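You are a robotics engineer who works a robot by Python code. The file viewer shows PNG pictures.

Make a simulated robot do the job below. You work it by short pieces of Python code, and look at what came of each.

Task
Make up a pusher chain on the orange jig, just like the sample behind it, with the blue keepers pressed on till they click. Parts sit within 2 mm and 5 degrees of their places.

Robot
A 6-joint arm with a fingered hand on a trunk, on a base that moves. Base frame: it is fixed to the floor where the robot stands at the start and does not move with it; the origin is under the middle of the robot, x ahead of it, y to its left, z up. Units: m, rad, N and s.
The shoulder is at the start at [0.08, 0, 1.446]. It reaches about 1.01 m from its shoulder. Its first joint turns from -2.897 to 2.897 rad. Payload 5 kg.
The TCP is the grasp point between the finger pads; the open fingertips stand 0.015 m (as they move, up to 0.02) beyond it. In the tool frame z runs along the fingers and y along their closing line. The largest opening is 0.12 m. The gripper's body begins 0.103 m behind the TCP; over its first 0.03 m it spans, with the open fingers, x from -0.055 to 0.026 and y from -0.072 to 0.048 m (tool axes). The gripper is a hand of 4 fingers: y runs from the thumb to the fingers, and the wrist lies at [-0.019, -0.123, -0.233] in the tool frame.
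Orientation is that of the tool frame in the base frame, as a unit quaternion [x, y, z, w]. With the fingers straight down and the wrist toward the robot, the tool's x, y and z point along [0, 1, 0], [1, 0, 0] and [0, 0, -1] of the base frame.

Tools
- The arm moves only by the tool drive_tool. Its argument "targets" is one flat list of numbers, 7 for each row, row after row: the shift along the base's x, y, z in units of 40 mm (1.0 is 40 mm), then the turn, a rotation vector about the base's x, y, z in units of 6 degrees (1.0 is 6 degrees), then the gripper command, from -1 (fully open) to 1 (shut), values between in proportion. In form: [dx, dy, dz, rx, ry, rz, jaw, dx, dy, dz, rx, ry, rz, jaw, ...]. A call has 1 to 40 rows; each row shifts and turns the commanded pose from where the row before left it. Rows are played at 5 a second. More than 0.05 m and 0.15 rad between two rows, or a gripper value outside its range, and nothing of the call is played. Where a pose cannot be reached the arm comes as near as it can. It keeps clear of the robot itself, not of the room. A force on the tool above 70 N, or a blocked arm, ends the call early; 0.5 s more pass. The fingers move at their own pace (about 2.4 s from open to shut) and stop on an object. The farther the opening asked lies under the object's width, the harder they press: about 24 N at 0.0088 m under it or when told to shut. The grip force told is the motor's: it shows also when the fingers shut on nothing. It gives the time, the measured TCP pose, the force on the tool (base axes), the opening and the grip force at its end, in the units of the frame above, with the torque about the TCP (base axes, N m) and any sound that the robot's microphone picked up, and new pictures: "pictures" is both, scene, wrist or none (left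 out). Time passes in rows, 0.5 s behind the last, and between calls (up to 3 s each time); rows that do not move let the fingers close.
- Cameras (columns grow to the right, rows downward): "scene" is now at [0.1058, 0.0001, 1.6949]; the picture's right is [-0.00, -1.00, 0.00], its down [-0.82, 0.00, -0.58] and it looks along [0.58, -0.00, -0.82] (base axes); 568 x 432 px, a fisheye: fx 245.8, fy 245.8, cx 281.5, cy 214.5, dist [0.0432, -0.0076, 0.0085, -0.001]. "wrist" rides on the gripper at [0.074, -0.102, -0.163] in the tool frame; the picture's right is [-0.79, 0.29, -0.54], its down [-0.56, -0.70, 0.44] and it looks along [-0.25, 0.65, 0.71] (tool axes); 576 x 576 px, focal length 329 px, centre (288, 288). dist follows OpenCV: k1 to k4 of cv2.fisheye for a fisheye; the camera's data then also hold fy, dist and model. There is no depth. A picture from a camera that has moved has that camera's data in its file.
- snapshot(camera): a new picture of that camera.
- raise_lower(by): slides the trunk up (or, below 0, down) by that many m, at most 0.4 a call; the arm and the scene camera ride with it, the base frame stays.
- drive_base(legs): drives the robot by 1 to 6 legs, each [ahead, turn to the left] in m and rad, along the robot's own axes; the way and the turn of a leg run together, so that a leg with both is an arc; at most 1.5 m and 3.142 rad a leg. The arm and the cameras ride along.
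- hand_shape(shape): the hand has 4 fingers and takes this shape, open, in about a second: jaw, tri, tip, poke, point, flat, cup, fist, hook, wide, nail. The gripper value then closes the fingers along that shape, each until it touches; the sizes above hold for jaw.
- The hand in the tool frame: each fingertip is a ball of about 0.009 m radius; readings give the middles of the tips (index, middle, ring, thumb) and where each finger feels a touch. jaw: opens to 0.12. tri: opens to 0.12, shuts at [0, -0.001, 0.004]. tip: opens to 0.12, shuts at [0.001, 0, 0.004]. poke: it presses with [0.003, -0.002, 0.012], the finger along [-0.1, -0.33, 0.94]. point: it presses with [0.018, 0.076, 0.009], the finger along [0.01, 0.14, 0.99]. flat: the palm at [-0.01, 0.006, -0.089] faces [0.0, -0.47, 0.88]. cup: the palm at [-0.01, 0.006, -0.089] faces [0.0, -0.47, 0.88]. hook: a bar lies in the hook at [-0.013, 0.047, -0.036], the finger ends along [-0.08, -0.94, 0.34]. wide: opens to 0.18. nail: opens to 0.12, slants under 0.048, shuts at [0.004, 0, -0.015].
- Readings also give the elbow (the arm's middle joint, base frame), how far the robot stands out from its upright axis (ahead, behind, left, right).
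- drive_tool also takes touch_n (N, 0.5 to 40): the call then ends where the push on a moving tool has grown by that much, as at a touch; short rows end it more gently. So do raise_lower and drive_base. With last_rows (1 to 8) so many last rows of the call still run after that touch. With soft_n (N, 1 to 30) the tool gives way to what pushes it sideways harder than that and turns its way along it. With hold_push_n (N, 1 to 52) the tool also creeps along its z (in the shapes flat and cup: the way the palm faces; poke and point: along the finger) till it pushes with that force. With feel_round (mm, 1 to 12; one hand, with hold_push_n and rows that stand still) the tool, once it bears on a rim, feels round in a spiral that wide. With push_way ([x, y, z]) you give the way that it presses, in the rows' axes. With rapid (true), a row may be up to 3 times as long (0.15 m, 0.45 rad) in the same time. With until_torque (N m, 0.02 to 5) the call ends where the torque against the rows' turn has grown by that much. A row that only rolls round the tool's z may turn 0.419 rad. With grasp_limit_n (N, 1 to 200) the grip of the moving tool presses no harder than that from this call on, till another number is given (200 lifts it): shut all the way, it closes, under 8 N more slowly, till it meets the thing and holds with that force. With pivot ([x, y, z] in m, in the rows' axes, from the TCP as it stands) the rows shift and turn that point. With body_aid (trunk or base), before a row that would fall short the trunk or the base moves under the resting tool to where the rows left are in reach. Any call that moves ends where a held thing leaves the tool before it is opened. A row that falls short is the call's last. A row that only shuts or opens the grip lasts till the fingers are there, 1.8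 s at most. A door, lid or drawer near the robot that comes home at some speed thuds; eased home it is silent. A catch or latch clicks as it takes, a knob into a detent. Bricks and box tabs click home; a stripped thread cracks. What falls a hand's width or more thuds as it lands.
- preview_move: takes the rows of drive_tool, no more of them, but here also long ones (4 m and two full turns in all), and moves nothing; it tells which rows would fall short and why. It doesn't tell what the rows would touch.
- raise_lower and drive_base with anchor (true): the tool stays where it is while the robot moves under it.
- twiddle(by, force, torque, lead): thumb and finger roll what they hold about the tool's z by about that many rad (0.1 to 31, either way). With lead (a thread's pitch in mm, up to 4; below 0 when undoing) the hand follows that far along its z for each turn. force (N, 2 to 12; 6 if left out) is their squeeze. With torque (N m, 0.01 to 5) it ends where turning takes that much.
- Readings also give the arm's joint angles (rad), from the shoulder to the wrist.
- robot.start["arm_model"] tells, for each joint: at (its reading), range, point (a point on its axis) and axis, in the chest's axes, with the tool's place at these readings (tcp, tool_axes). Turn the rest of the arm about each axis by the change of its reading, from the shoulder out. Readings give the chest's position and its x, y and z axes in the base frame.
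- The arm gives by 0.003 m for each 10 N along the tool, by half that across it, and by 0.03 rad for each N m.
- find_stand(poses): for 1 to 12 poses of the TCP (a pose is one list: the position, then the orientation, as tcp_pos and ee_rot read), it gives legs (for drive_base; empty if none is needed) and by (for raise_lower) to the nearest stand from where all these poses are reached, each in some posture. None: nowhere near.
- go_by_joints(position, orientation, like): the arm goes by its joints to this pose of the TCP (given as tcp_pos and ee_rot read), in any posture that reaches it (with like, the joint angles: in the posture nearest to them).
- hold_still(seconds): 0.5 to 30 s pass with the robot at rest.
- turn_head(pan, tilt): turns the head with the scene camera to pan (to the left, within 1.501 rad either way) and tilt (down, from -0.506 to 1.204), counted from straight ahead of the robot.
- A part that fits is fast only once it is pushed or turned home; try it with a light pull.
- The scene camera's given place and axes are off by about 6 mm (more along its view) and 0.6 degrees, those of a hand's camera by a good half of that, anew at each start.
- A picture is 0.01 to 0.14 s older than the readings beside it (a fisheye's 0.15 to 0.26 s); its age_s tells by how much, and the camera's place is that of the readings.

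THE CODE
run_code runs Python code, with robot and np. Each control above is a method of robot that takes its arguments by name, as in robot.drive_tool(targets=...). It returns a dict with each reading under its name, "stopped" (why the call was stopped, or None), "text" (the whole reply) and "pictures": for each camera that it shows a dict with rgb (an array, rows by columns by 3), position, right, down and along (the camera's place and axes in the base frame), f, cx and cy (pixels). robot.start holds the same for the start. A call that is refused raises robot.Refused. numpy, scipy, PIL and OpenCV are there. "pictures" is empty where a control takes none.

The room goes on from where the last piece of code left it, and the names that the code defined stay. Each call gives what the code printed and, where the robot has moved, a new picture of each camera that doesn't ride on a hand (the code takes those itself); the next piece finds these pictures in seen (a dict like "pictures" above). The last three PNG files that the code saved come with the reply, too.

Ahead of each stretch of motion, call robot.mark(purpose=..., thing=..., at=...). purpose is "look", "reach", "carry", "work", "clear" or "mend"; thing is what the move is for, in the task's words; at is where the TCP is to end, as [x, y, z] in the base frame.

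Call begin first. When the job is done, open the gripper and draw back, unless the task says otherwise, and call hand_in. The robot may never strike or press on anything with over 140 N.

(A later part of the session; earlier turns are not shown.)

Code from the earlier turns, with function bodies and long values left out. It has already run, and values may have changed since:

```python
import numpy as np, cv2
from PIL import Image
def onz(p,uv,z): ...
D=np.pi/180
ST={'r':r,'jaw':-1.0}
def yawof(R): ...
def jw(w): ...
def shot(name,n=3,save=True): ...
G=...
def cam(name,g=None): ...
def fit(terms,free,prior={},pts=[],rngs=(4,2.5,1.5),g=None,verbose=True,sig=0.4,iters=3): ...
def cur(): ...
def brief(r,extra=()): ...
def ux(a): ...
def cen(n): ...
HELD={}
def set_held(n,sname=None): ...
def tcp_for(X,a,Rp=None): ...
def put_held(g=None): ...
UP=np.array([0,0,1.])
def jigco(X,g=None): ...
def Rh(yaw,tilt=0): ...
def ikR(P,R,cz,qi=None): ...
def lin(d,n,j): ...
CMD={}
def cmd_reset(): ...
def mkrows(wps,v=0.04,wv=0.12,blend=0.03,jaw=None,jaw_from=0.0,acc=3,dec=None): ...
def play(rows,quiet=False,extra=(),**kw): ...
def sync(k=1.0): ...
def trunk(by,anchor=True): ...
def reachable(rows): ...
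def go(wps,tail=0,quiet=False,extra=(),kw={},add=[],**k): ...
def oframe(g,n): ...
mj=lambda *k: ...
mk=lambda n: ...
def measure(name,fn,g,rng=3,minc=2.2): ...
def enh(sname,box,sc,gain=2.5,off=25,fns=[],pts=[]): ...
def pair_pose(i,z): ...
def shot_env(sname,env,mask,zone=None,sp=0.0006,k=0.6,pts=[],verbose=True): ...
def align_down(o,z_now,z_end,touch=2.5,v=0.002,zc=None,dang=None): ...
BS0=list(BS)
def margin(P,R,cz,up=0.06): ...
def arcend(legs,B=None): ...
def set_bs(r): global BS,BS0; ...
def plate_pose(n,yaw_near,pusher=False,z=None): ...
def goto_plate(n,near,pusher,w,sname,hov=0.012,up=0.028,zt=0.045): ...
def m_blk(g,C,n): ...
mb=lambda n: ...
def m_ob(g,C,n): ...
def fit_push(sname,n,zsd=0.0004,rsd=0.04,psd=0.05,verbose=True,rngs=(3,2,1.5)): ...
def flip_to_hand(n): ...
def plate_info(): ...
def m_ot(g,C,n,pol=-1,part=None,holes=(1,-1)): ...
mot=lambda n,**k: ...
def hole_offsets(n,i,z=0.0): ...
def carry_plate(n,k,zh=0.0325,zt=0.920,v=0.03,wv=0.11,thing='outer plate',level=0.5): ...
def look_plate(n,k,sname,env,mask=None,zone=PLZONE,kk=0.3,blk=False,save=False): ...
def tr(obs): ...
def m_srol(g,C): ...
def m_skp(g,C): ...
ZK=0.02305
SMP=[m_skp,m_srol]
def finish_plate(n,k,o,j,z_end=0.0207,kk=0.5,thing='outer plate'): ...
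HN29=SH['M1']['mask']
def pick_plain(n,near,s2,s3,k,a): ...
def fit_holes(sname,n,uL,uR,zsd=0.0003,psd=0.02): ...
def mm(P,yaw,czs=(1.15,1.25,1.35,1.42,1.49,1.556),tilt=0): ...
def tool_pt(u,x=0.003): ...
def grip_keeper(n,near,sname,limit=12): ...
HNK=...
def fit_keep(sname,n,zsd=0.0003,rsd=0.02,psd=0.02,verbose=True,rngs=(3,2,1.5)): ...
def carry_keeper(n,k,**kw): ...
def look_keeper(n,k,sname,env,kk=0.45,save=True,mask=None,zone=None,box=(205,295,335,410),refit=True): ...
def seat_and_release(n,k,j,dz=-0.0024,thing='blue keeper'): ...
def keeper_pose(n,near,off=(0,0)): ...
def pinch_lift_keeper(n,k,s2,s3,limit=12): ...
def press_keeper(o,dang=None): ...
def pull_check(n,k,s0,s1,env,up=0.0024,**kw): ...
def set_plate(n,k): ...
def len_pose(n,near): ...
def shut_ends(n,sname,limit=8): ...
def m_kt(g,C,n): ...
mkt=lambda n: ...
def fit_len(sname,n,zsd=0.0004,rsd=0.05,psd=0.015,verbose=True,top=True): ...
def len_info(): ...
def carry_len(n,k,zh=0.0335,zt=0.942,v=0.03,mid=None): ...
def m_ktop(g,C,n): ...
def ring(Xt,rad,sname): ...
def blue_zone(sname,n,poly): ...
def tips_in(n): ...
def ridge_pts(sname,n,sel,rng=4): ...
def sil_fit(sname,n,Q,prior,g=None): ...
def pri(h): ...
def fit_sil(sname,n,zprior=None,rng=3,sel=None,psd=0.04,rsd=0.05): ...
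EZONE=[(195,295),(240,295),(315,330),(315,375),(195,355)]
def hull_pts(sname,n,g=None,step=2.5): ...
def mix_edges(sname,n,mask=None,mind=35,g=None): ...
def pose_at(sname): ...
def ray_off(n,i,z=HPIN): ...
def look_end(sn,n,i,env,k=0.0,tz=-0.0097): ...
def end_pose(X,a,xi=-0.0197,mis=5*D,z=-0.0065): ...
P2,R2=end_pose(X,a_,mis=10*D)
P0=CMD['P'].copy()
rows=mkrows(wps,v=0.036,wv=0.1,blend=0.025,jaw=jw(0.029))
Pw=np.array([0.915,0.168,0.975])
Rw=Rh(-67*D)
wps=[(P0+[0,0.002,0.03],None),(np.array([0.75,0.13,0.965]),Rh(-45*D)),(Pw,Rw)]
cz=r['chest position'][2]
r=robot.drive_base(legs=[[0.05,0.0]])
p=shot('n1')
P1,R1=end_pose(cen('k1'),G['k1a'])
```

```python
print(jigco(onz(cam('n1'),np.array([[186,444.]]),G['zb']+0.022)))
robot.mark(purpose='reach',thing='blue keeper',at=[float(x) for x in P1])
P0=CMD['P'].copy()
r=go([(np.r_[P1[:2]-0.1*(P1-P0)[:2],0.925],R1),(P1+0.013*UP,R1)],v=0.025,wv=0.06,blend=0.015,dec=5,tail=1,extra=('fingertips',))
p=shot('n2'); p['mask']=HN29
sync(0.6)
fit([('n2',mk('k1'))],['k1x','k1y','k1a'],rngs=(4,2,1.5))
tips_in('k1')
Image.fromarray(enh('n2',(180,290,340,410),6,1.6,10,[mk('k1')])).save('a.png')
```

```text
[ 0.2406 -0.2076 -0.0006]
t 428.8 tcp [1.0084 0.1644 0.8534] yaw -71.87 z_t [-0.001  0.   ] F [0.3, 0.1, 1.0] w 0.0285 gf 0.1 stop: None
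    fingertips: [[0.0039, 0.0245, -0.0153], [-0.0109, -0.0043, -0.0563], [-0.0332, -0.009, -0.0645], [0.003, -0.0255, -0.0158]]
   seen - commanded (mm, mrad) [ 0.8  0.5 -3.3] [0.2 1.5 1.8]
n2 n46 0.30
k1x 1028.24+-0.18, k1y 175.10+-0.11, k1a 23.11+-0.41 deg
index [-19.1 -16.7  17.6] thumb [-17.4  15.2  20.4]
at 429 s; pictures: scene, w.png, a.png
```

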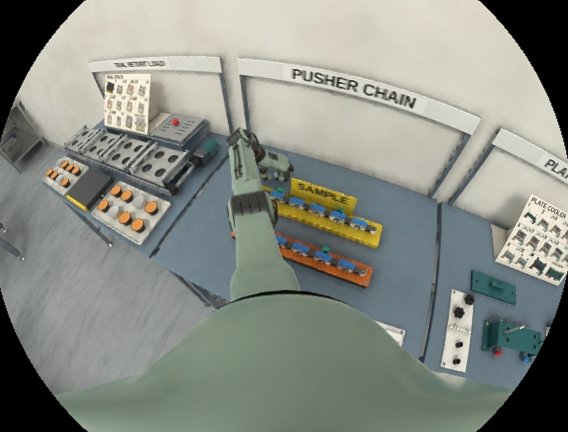

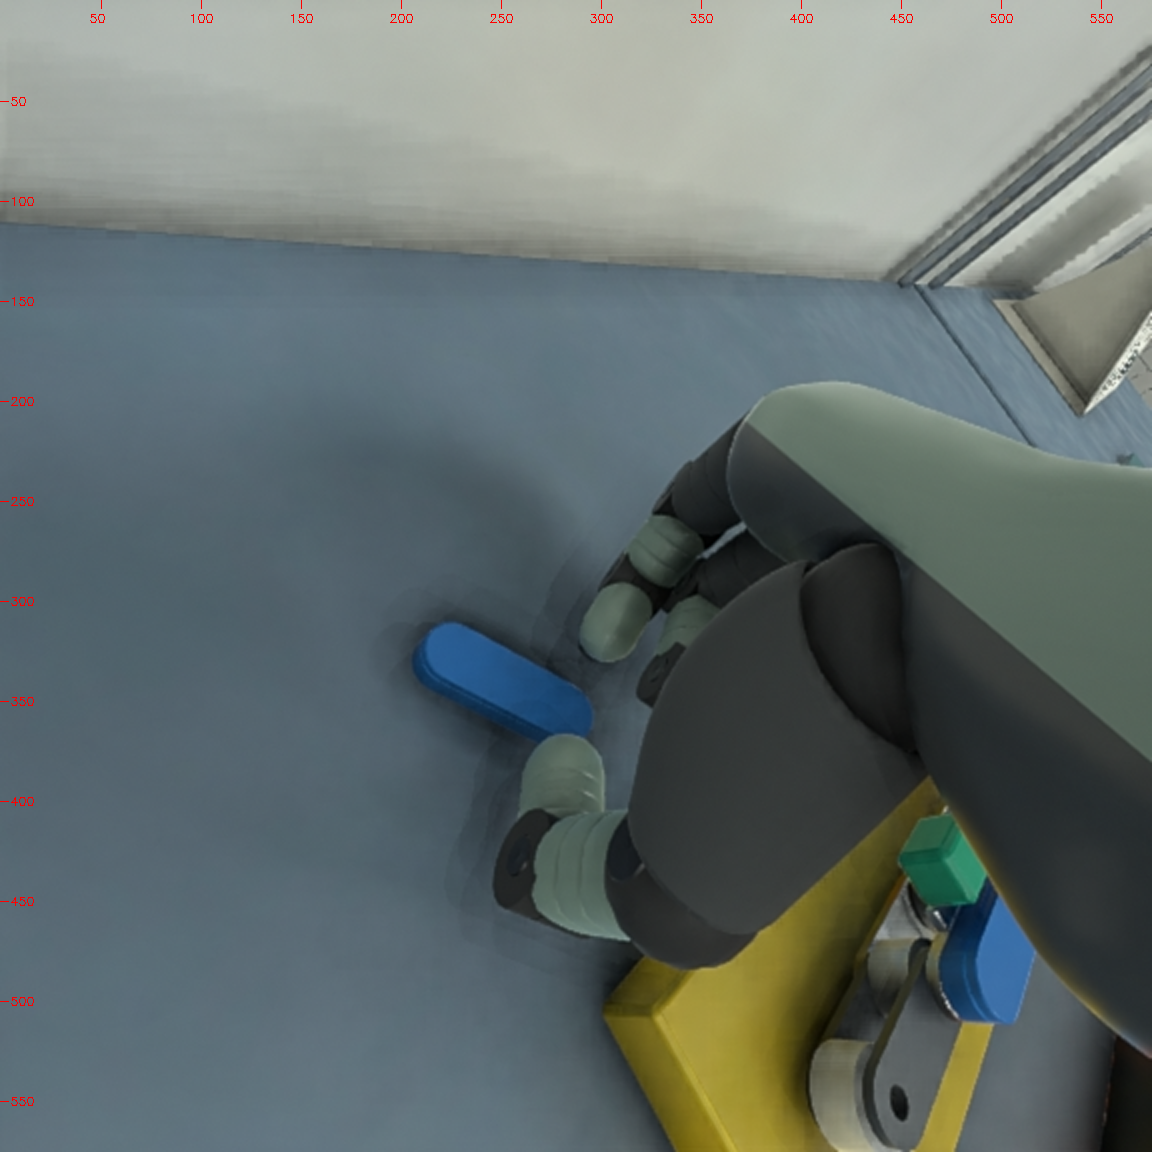

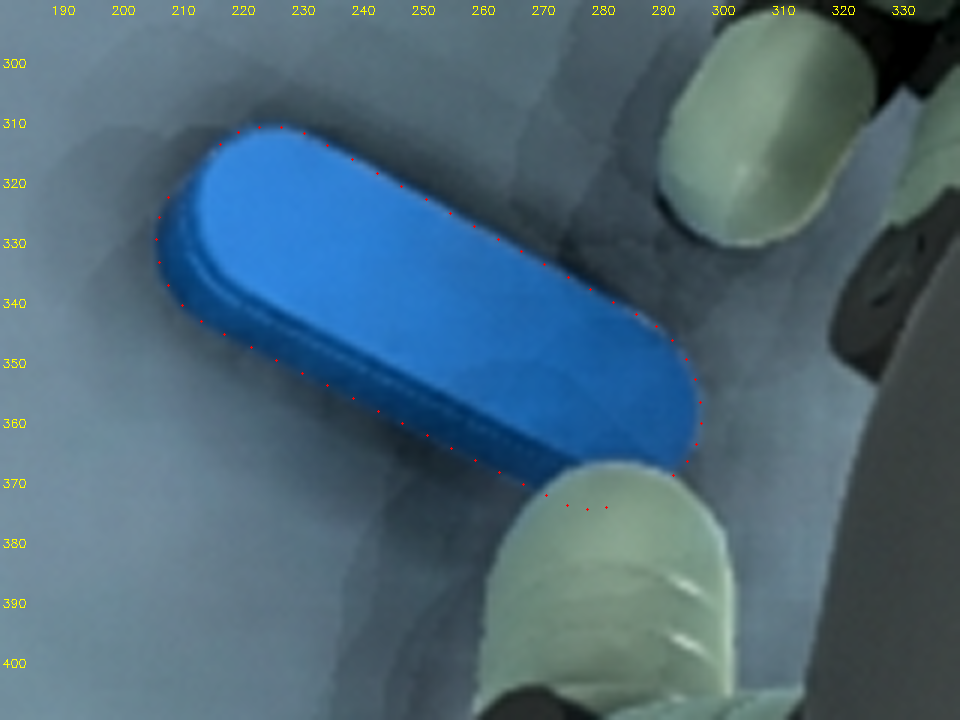

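```python
P1,R1=end_pose(cen('k1'),G['k1a'],xi=-0.0196)
r=go([(P1+0.007*UP,R1),(P1+0.001*UP,R1)],v=0.004,wv=0.03,acc=1,blend=0.002,extra=('fingertips',))
p=shot('n3',save=False); p['mask']=HN29
fit([('n3',mk('k1'))],['k1x','k1y','k1a'],rngs=(3,2,1.5)); o=tips_in('k1')
Image.fromarray(enh('n3',(180,290,340,410),6,1.6,10,[mk('k1')])).save('a.png')
```

```text
t 429.7 tcp [1.0083 0.1646 0.8449] yaw -71.88 z_t [-0. -0.] F [-0.2, -0.2, 0.1] w 0.0285 gf 0.1 stop: None
    fingertips: [[0.0039, 0.0245, -0.0153], [-0.0109, -0.0043, -0.0563], [-0.0332, -0.009, -0.0645], [0.003, -0.0255, -0.0158]]
n3 n48 0.49
k1x 1028.03+-0.15, k1y 173.68+-0.11, k1a 23.30+-0.42 deg
index [-18.4 -15.2   9.1] thumb [-16.6  16.6  11.9]
at 430 s; pictures: scene, a.png
```

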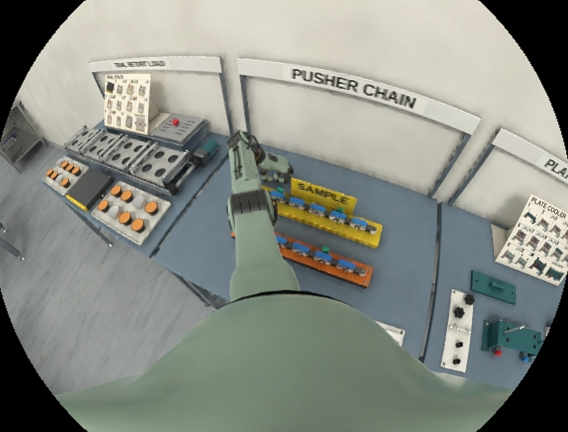

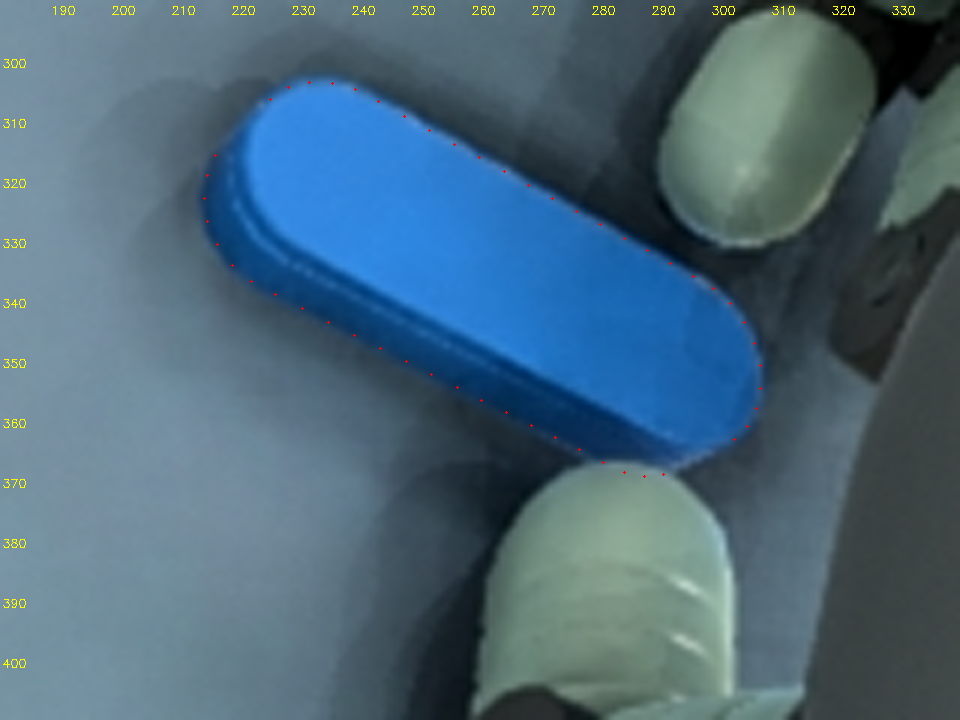

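```python
d=-0.0009*ux(G['k1a']); j=ST['jaw']
r=play([list(d/0.04)+[0,0,0,j],[0]*6+[j],[0]*6+[j],[0]*6+[1.0]],hold_push_n=3,grasp_limit_n=12,extra=('fingertips',))
p=shot('n4',save=False); p['mask']=HNK
fit([('n4',mk('k1'))],['k1x','k1y','k1a'],rngs=(5,2,1.5)); o=tips_in('k1'); set_held('k1'); plate_info()
Image.fromarray(enh('n4',(180,290,340,410),6,1.6,10,[mk('k1')])).save('a.png')
```

```text
t 431.0 tcp [1.0084 0.1642 0.8442] yaw -71.89 z_t [0.001 0.001] F [0.2, -0.6, 3.9] w 0.0194 gf 0.1 stop: None
    mean force: [-0.16, -0.6, 3.01]
    fingertips: [[0.005, 0.0171, -0.0155], [-0.0109, -0.0043, -0.0563], [-0.0332, -0.009, -0.0645], [0.0032, -0.0185, -0.0155]]
    touch: [[0.0089, 0.0101, -0.0062], -, -, -]
n4 n38 0.42
k1x 1028.71+-0.15, k1y 173.68+-0.15, k1a 24.68+-0.58 deg
index [-19.5 -14.9   8.4] thumb [-17.   16.9  11.2]
held: t [22.3 -2.7 -6. ] turn [-0.1 -0.1 -6.6]
at 431 s; pictures: scene, a.png
```

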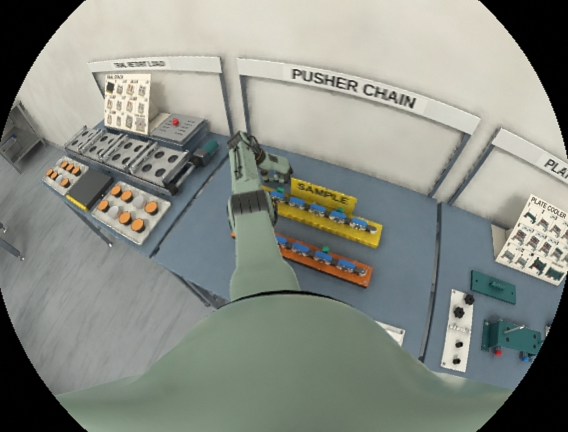

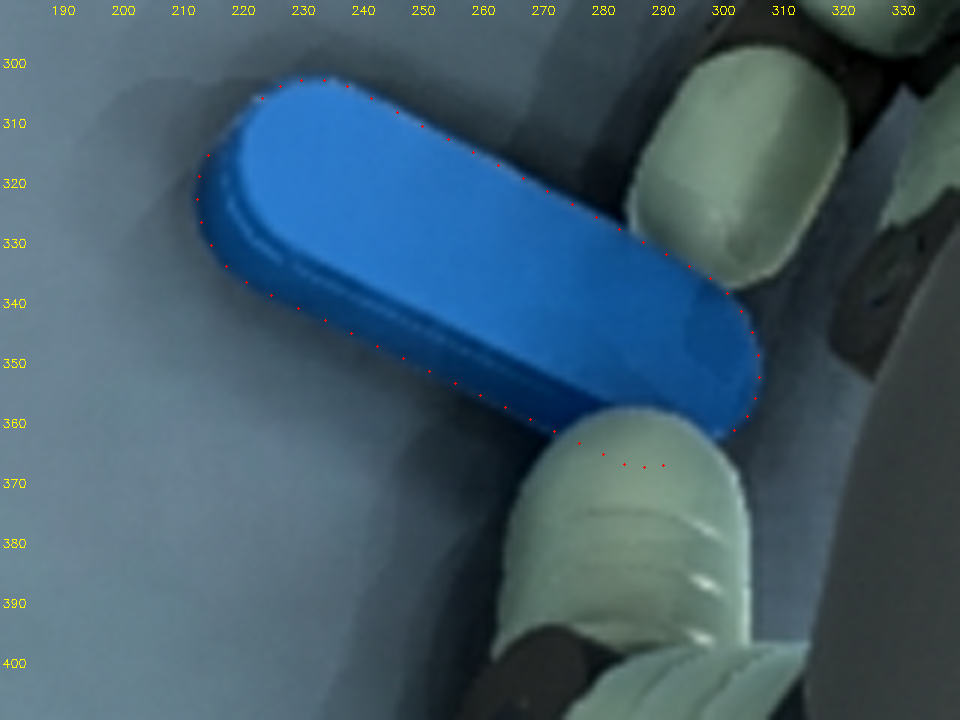

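```python
r=robot.hold_still(seconds=0.5); ST['r']=r; brief(r,('fingertips',))
p=shot('n5',save=False); p['mask']=HNK
fit([('n5',mk('k1'))],['k1x','k1y','k1a'],rngs=(5,2,1.5)); o=tips_in('k1'); set_held('k1'); plate_info()
Image.fromarray(enh('n5',(180,290,340,410),6,1.6,10,[mk('k1')])).save('a.png')
```

```text
t 431.5 tcp [1.0071 0.1661 0.8434] yaw -71.95 z_t [ 0. -0.] F [-0.6, -0.8, 2.7] w 0.0142 gf 12.3 stop: None
    mean force: [0.88, -1.06, 3.4]
    fingertips: [[0.0051, 0.0135, -0.0142], [-0.0107, -0.004, -0.0568], [-0.0331, -0.0078, -0.0667], [0.0035, -0.0172, -0.0174]]
    touch: [[0.0055, 0.0095, -0.0122], -, -, [0.0046, -0.0099, -0.0163]]
n5 n39 0.41
k1x 1027.27+-0.15, k1y 176.45+-0.14, k1a 24.74+-0.57 deg
index [-19.7 -15.7   7.6] thumb [-17.1  16.1  10.4]
held: t [22.4 -3.6 -6.8] turn [ 0.  -0.  -6.7]
at 432 s; pictures: scene, a.png
```

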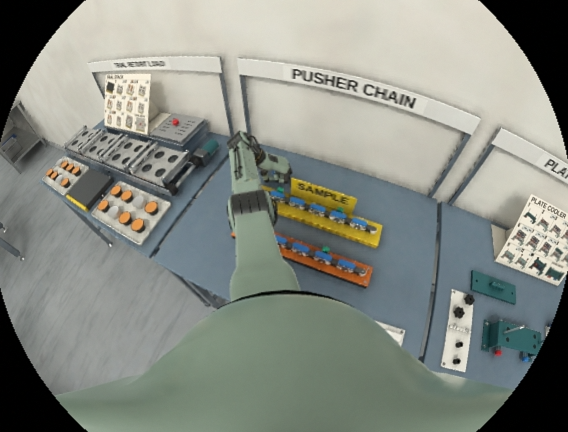

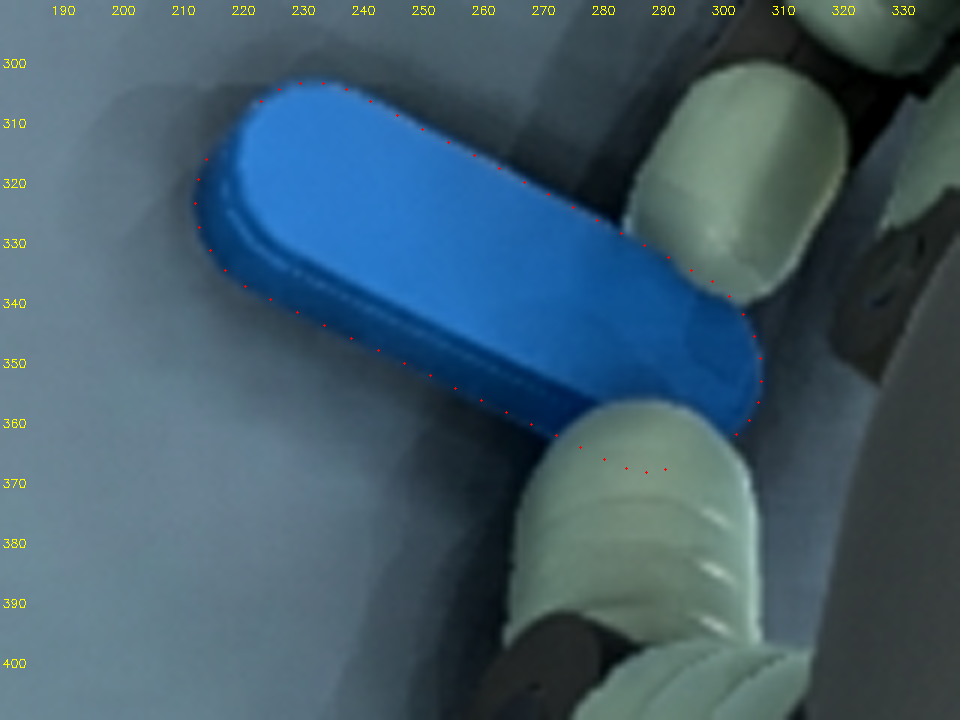

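```python
robot.mark(purpose='carry',thing='blue keeper',at=[float(x) for x in P2])
r=go([(CMD['P']+0.018*UP,None)],v=0.007,acc=2,tail=1,extra=('fingertips',))
p=shot('n6',save=False); p['mask']=HNK; put_held()
bx=(190,285,330,385)
Image.fromarray(np.vstack([enh('n5',bx,6,1.6,10),enh('n6',bx,6,1.6,10,[mk('k1')])])).save('a.png')
```

```text
t 432.9 tcp [1.0065 0.1645 0.8597] yaw -71.91 z_t [-0.  0.] F [-0.4, -0.6, 0.5] w 0.012 gf 12.0 stop: None
    fingertips: [[0.0044, 0.0131, -0.0151], [-0.0103, -0.0029, -0.0691], [-0.0343, -0.0048, -0.0786], [0.0035, -0.0172, -0.0174]]
    touch: [[0.0052, 0.0067, -0.015], -, -, [0.0045, -0.0091, -0.0167]]
at 433 s; pictures: scene, a.png
```

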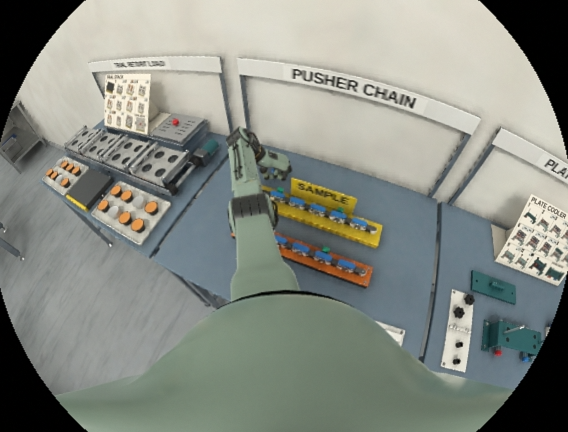

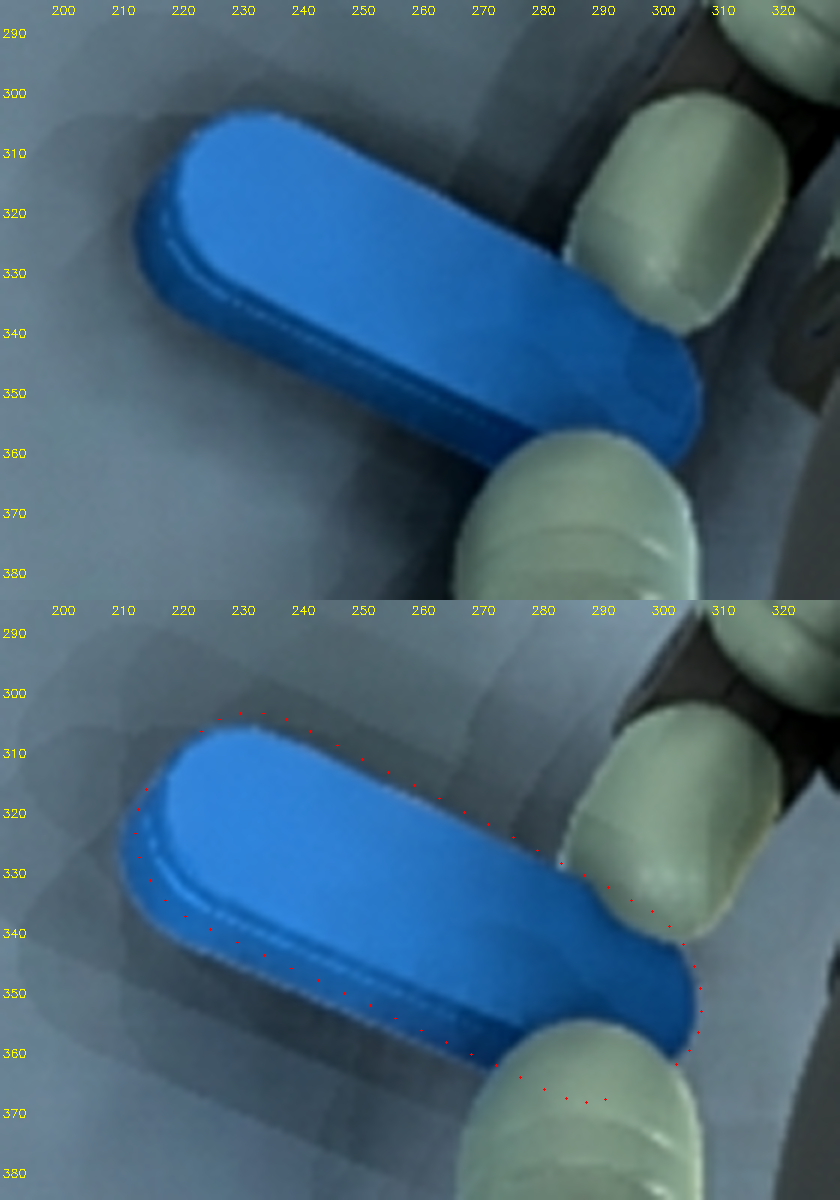

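```python
def fit_end(sn,n,tz,p0,rng=4):
    """pose of an end-held keeper with the near end's depth and the droop given"""
    for rg in (rng,2):
        q,nn,ok=measure(sn,mk(n),G,rg); Q=q[ok]; P,R=cur()
        def pri(h):
            O,Rk=oframe(h,n); near=R.inv().apply(O+Rk@[-0.019,0,0]-P)
            return np.repeat([(near[2]-tz)/0.0002,h[n+'r']/0.02,(h[n+'p']-p0)/0.004],12)
        import io,contextlib
        with contextlib.redirect_stdout(io.StringIO()) as f: sil_fit(sn,n,Q,pri)
    print(f.getvalue()[-28:].strip()); tips_in(n); set_held(n); plate_info()
fit_end('n6','k1',-0.0066,0.028)
X,a_=pair_pose(1,0.039); Pt,Rt=tcp_for(X,a_); Rt=Rh(yawof(Rt)); Pt=X-Rt.apply(HELD['t']); P0=CMD['P'].copy(); print(yawof(Rt)/D,Pt)
robot.mark(purpose='carry',thing='blue keeper',at=[float(x) for x in Pt-(0.039-ZK)*UP])
wps=[(np.array([P0[0]-0.012,P0[1]+0.002,0.93]),None),(np.array([0.95,0.170,0.962]),Rh(-66*D)),(np.array([0.85,0.168,0.955]),Rh(-48*D)),(np.r_[Pt[:2]+[0.012,0],0.926],Rt),(Pt,Rt)]
rows=mkrows(wps,v=0.026,wv=0.08,blend=0.015,dec=5); print(len(rows),reachable(rows))
for P_,R_ in wps[1:]: print(round(margin(P_,R_,1.3434,0.0),2),end=' ')
```

```text
1))} rms 0.3591351476396041
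index [-20.8 -16.    7.7] thumb [-17.4  15.7  10.7]
held: t [22.7 -4.5 -6.1] turn [-0.2 -1.6 -8.2] 
-23.174765700289186 [0.7234 0.1614 0.9057]
19 True
0.07 0.03 0.13 0.17
at 433 s; pictures: scene
```

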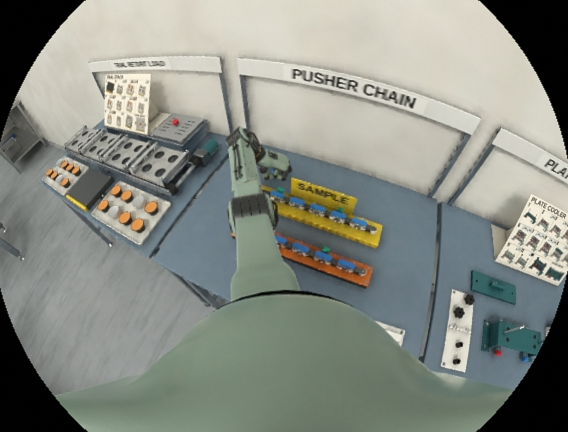

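```python
wps=[(np.array([P0[0]-0.012,P0[1]+0.002,0.92]),Rh(-69*D)),(np.array([0.95,0.172,0.946]),Rh(-56*D)),(np.array([0.85,0.170,0.942]),Rh(-34*D)),(np.r_[Pt[:2]+[0.012,0],0.924],Rt),(Pt,Rt)]
print([round(margin(P_,R_,1.3434,0.0),2) for P_,R_ in wps])
r=go(wps,v=0.026,wv=0.09,blend=0.015,dec=5,tail=2,extra=('fingertips',))
p=shot('n7'); p['mask']=HNK; ST['last']='n7'
ENV0=[mj(),mb('o2')]+SMP
shot_env('n7',ENV0,HNK,EZONE,k=0.45); put_held()
Image.fromarray(np.vstack([enh('n7',bx,6,1.6,10,[mk('k1'),mot('o2'),mb('o2')]),enh('n7',bx,6,1.6,10)])).save('a.png')
```

```text
[np.float64(0.24), np.float64(0.16), np.float64(0.15), np.float64(0.13), np.float64(0.17)]
t 437.0 tcp [0.7216 0.1624 0.9047] yaw -23.36 z_t [-0.005 -0.008] F [-0.1, 0.3, 0.6] w 0.0119 gf 12.0 stop: None
    mean force: [-0.08, 0.0, 0.2]
    fingertips: [[0.0044, 0.0131, -0.0151], [-0.0103, -0.0029, -0.0691], [-0.0343, -0.0048, -0.0786], [0.0035, -0.0172, -0.0174]]
    touch: [[0.0051, 0.0067, -0.0149], -, -, [0.0041, -0.0099, -0.0165]]
n7 n74 0.15 | n7 n10 0.71 | n7 n45 0.32 | n7 n43 0.20
n7_0 0.46+-0.20, n7_1 -0.97+-0.24, n7_2 -0.13+-0.31, n7_3 -0.20+-0.98, n7_4 0.40+-1.01, n7_5 -0.09+-0.52
   seen - commanded (mm, mrad) [-1.4 -0.  -1.1] [-8.2  5.4 -3.4]
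at 437 s; pictures: scene, w.png, a.png
```

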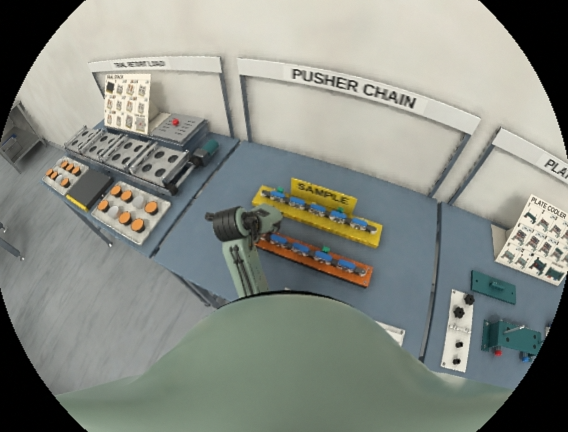

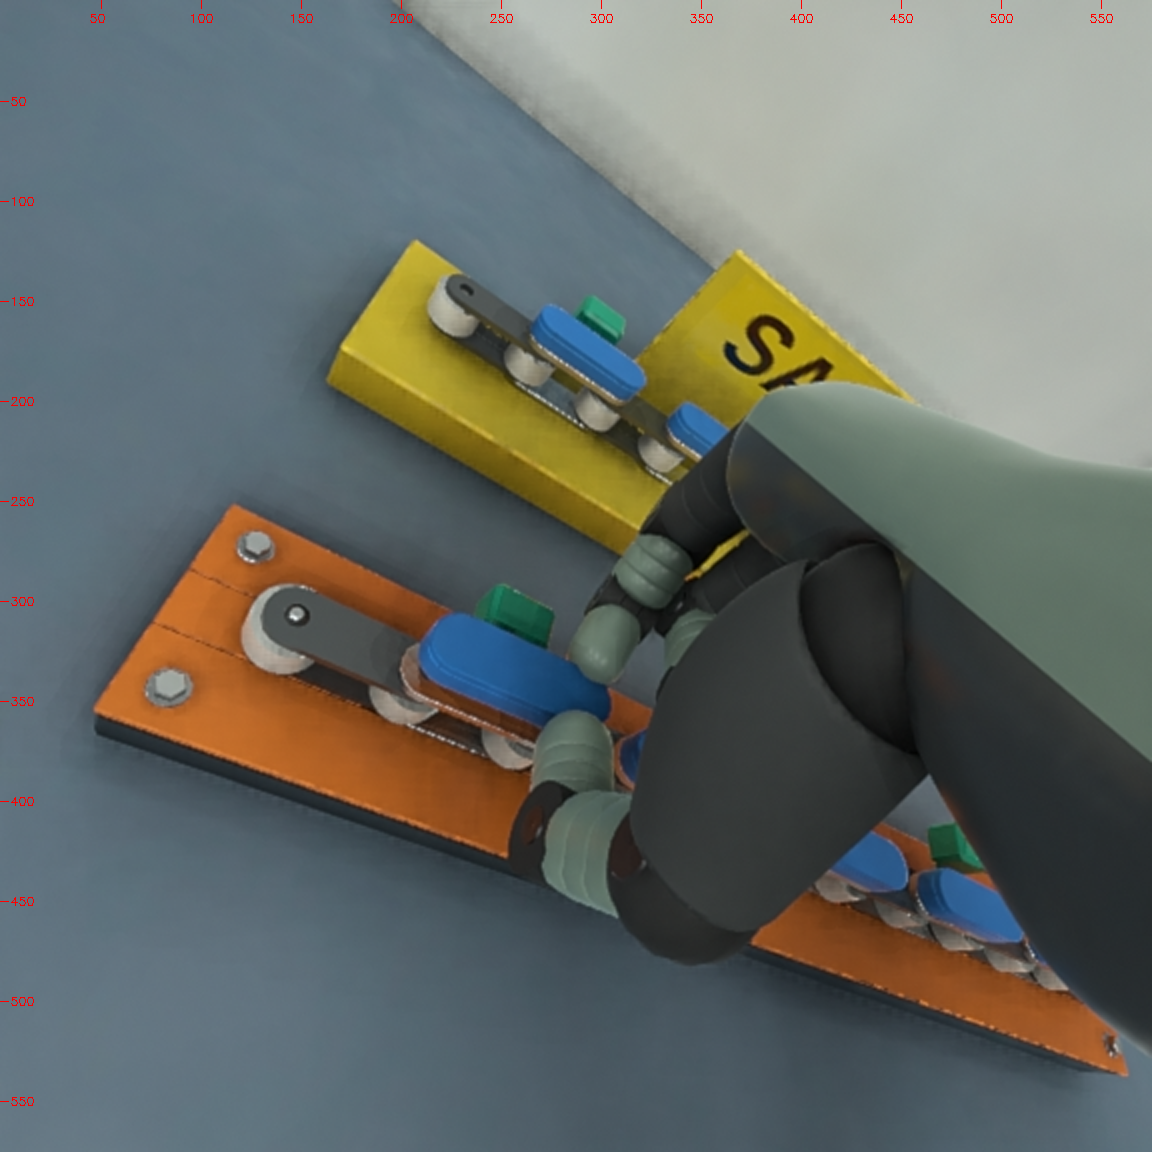

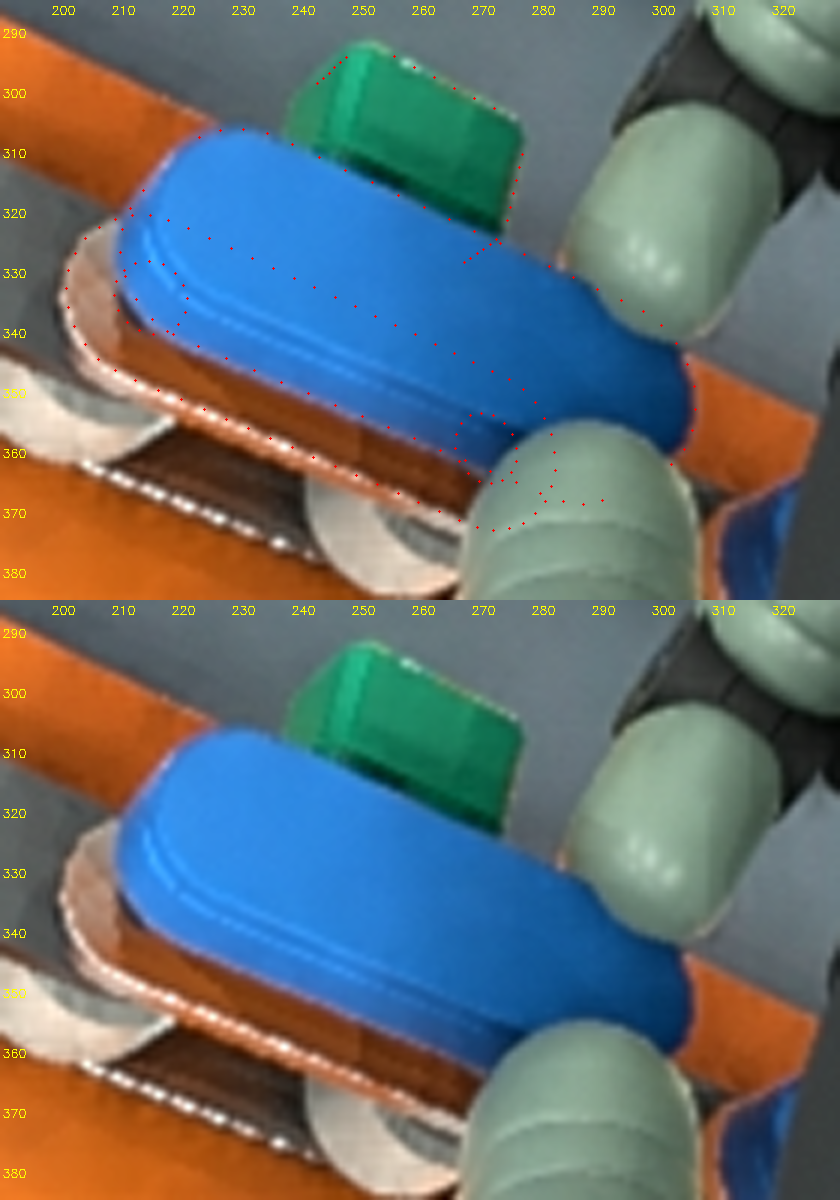

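```python
o=hole_offsets('k1',1)
robot.mark(purpose='work',thing='blue keeper',at=[float(x) for x in CMD['P']-(o[:,2].mean()-0.025)*UP])
r=align_down(o,o[:,2].mean(),0.0305,touch=2.5,v=0.0025,zc=0.0355)
p=shot('n8',save=False); p['mask']=HNK; ST['last']='n8'
shot_env('n8',ENV0,HNK,EZONE,k=0.3); put_held(); o=hole_offsets('k1',1); ray_off('k1',1)
Image.fromarray(np.vstack([enh('n8',bx,6,1.6,10,[mk('k1'),mot('o2'),mb('o2')]),enh('n8',bx,6,1.6,10)])).save('a.png')
```

```text
holes off the pins (s,t) and height, mm: left [-0.33  1.16 36.99] right [-0.3   1.29 38.4 ] roll 0.1 pitch 2.1
t 438.2 tcp [0.7233 0.163  0.8966] yaw -23.25 z_t [-0.005 -0.009] F [0.0, 0.6, -0.1] w 0.0119 gf 11.8 stop: None
    fingertips: [[0.0044, 0.0131, -0.0151], [-0.0103, -0.0029, -0.0691], [-0.0343, -0.0048, -0.0786], [0.0035, -0.0172, -0.0174]]
    touch: [[0.0051, 0.0069, -0.0155], -, -, [0.0039, -0.0105, -0.0171]]
n8 n74 0.11 | n8 n16 0.76 | n8 n43 0.30 | n8 n43 0.19
n8_0 -0.00+-0.19, n8_1 -0.56+-0.23, n8_2 0.21+-0.30, n8_3 0.79+-0.99, n8_4 0.99+-1.02, n8_5 -2.23+-0.51
   seen - commanded (mm, mrad) [-0.5  1.1 -0.8] [-4.2  3.9 -5.3]
holes off the pins (s,t) and height, mm: left [ 0.91  0.58 29.03] right [ 0.94  0.71 30.45] roll 0.2 pitch 2.1
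at level 27.7: left [ 0.54 -0.12] right [-0.53 -0.78]
at 438 s; pictures: scene, a.png
```

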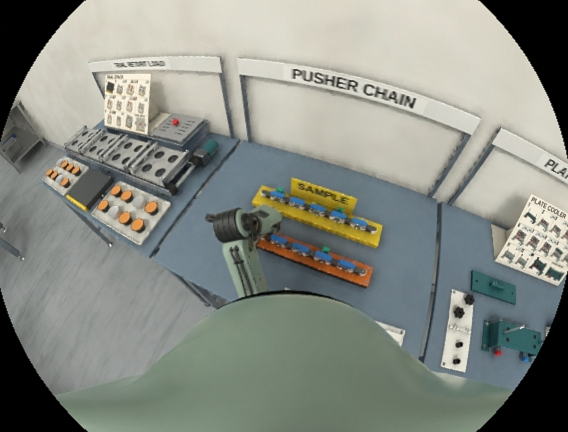

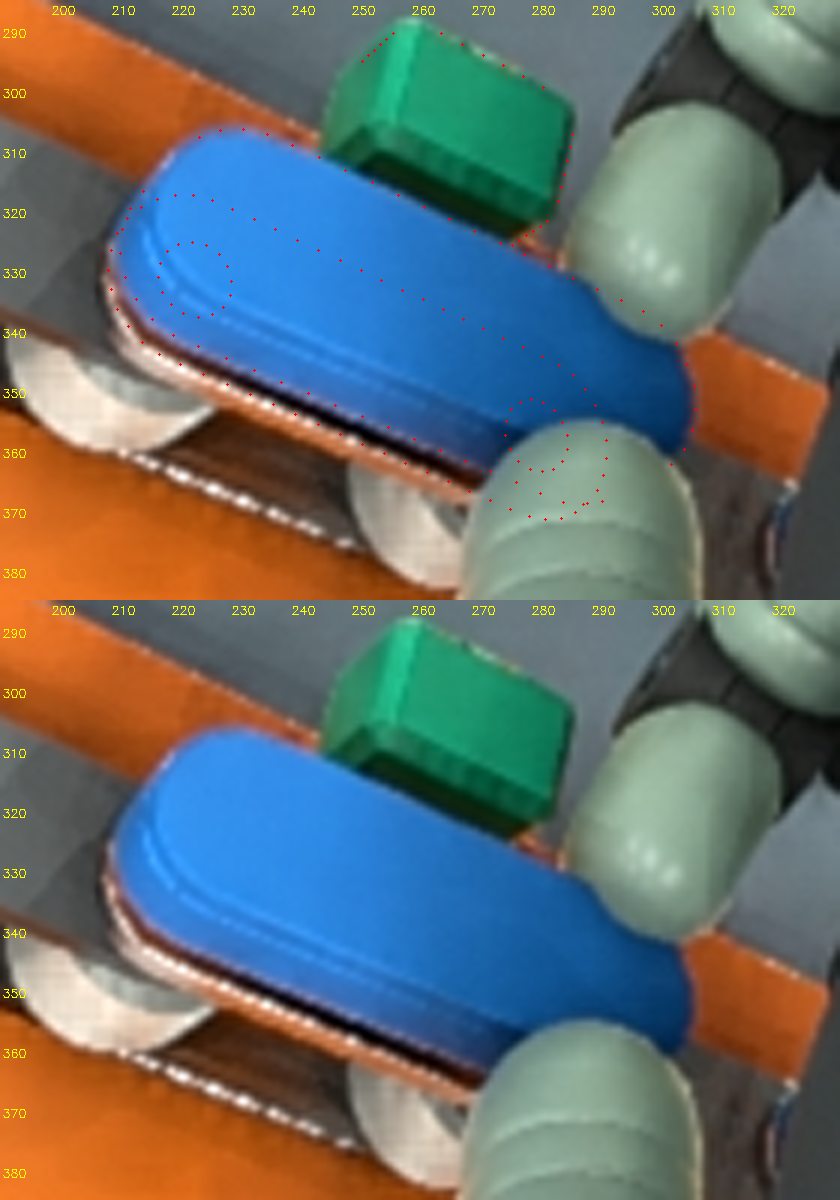

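```python
r=align_down(o,o[:,2].mean(),0.0238,touch=3.0,v=0.0014,zc=0.0288)
p=shot('n9',save=False); p['mask']=HNK; ST['last']='n9'
shot_env('n9',ENV0,HNK,EZONE,k=0.0); put_held(); o=hole_offsets('k1',1)
Image.fromarray(np.vstack([enh('n9',bx,6,1.6,10,[mk('k1'),mot('o2'),mb('o2')]),enh('n9',bx,6,1.6,10)])).save('a.png')
```

```text
t 439.5 tcp [0.7236 0.1619 0.8908] yaw -23.01 z_t [-0.005 -0.008] F [-0.1, -0.9, 1.6] w 0.0119 gf 11.9 stop: None
    fingertips: [[0.0044, 0.0131, -0.0151], [-0.0103, -0.0029, -0.0691], [-0.0343, -0.0048, -0.0786], [0.0035, -0.0172, -0.0174]]
    touch: [[0.0051, 0.007, -0.0148], -, -, [0.004, -0.0096, -0.0171]]
n9 n70 0.12 | n9 n12 1.03 | n9 n43 0.32 | n9 n42 0.22
n9_0 -0.38+-0.19, n9_1 -0.39+-0.25, n9_2 -0.18+-0.31, n9_3 0.05+-1.11, n9_4 1.37+-1.11, n9_5 0.96+-0.54
   seen - commanded (mm, mrad) [-0.2  0.3 -0.2] [-3.   2.5  0.2]
holes off the pins (s,t) and height, mm: left [ 0.21  0.45 22.87] right [ 0.24  0.3  24.28] roll 0.2 pitch 2.1
at 440 s; pictures: scene, a.png
```

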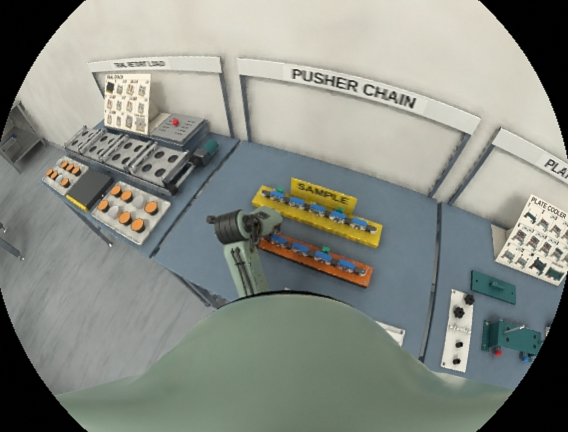

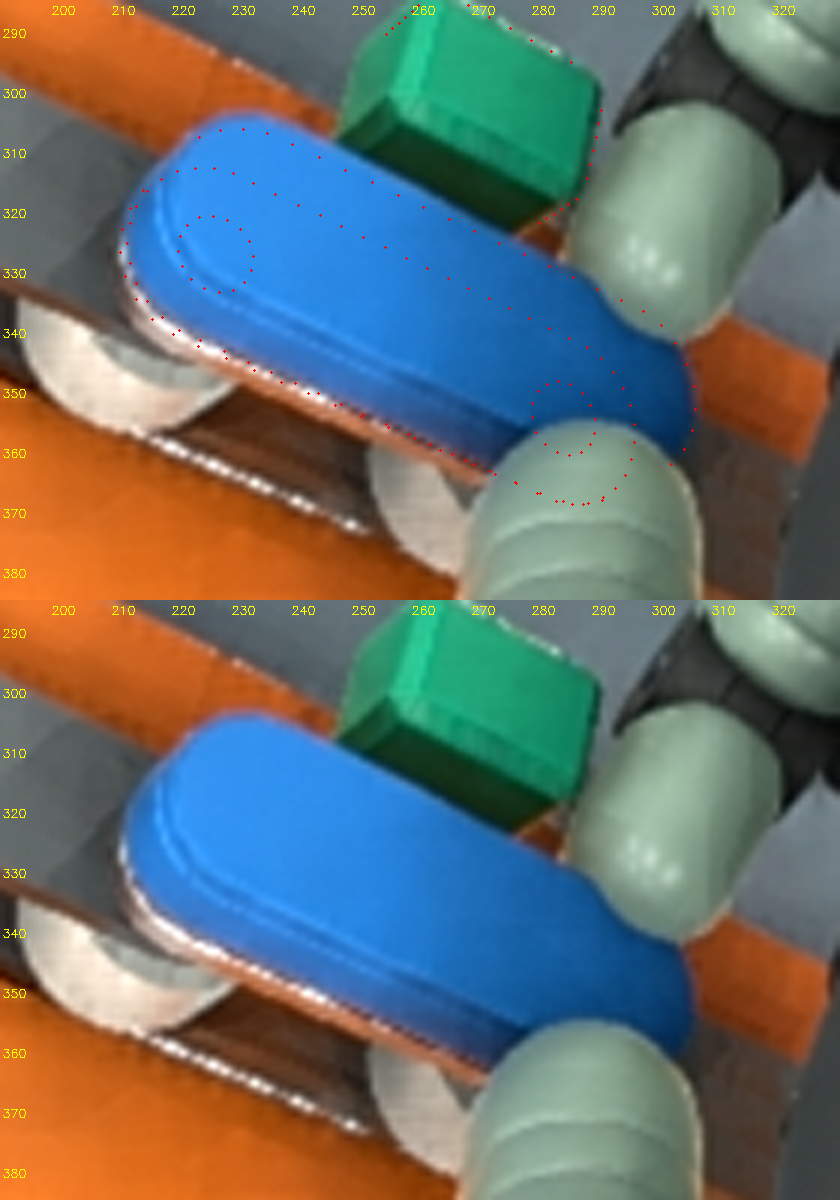

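```python
r=play(lin(-0.0022*UP,2,1.0),touch_n=6.0,extra=('fingertips',))
p=shot('n10',save=False); p['mask']=HNK
Image.fromarray(np.vstack([enh('n9',bx,6,1.6,10),enh('n10',bx,6,1.6,10)])).save('a.png')
```

```text
t 440.2 tcp [0.7235 0.1611 0.8884] yaw -23.00 z_t [-0.004 -0.006] F [0.4, -0.2, 1.8] w 0.012 gf 11.8 stop: None
    fingertips: [[0.0044, 0.0131, -0.0151], [-0.0103, -0.0029, -0.0691], [-0.0343, -0.0048, -0.0786], [0.0024, -0.0169, -0.0168]]
    touch: [[0.0046, 0.0065, -0.0152], -, -, [0.0037, -0.0101, -0.0174]]
    heard: snap
at 440 s; pictures: scene, a.png
```

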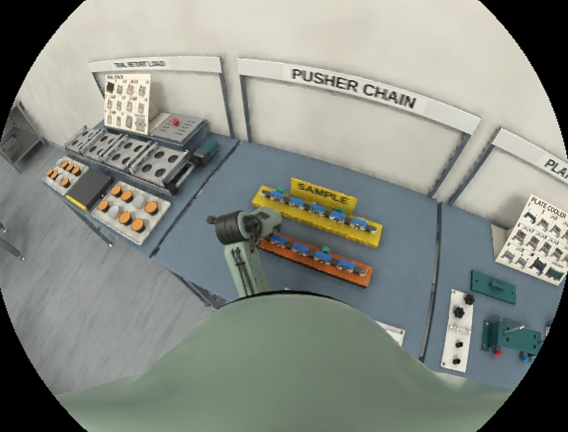

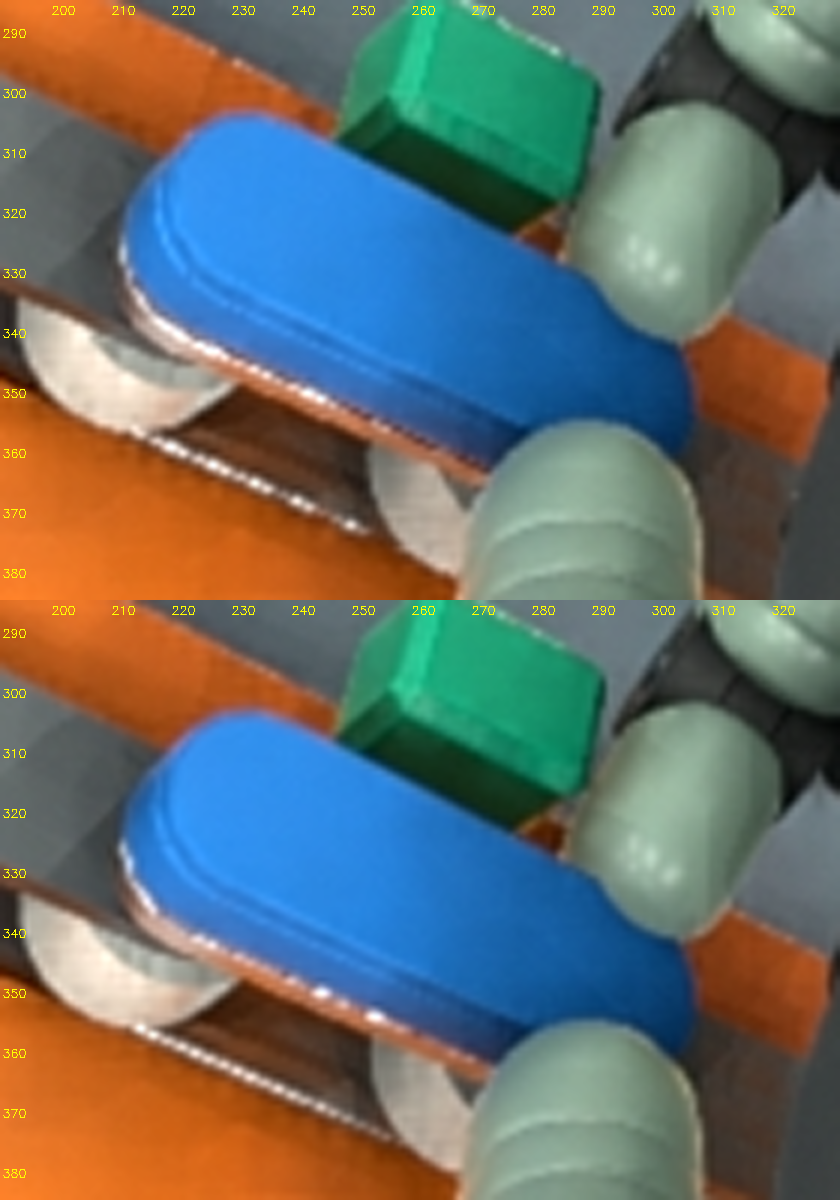

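```python
robot.mark(purpose='work',thing='blue keeper',at=[float(x) for x in CMD['P']+0.003*UP])
r=play(lin(0.003*UP,2,1.0)+lin([0,0,0],3,1.0))
p=shot('n11',save=False); p['mask']=HNK
Image.fromarray(np.vstack([enh('n10',bx,6,1.6,10),enh('n11',bx,6,1.6,10)])).save('a.png')
```

```text
t 441.6 tcp [0.7231 0.1624 0.8907] yaw -22.97 z_t [-0.006 -0.008] F [1.0, -0.2, 0.5] w 0.0121 gf 5.8 stop: None
    mean force: [0.61, -0.59, -0.26]
    touch: [[0.0056, 0.0075, -0.0156], -, -, [0.0053, -0.011, -0.016]]
at 442 s; pictures: scene, a.png
```

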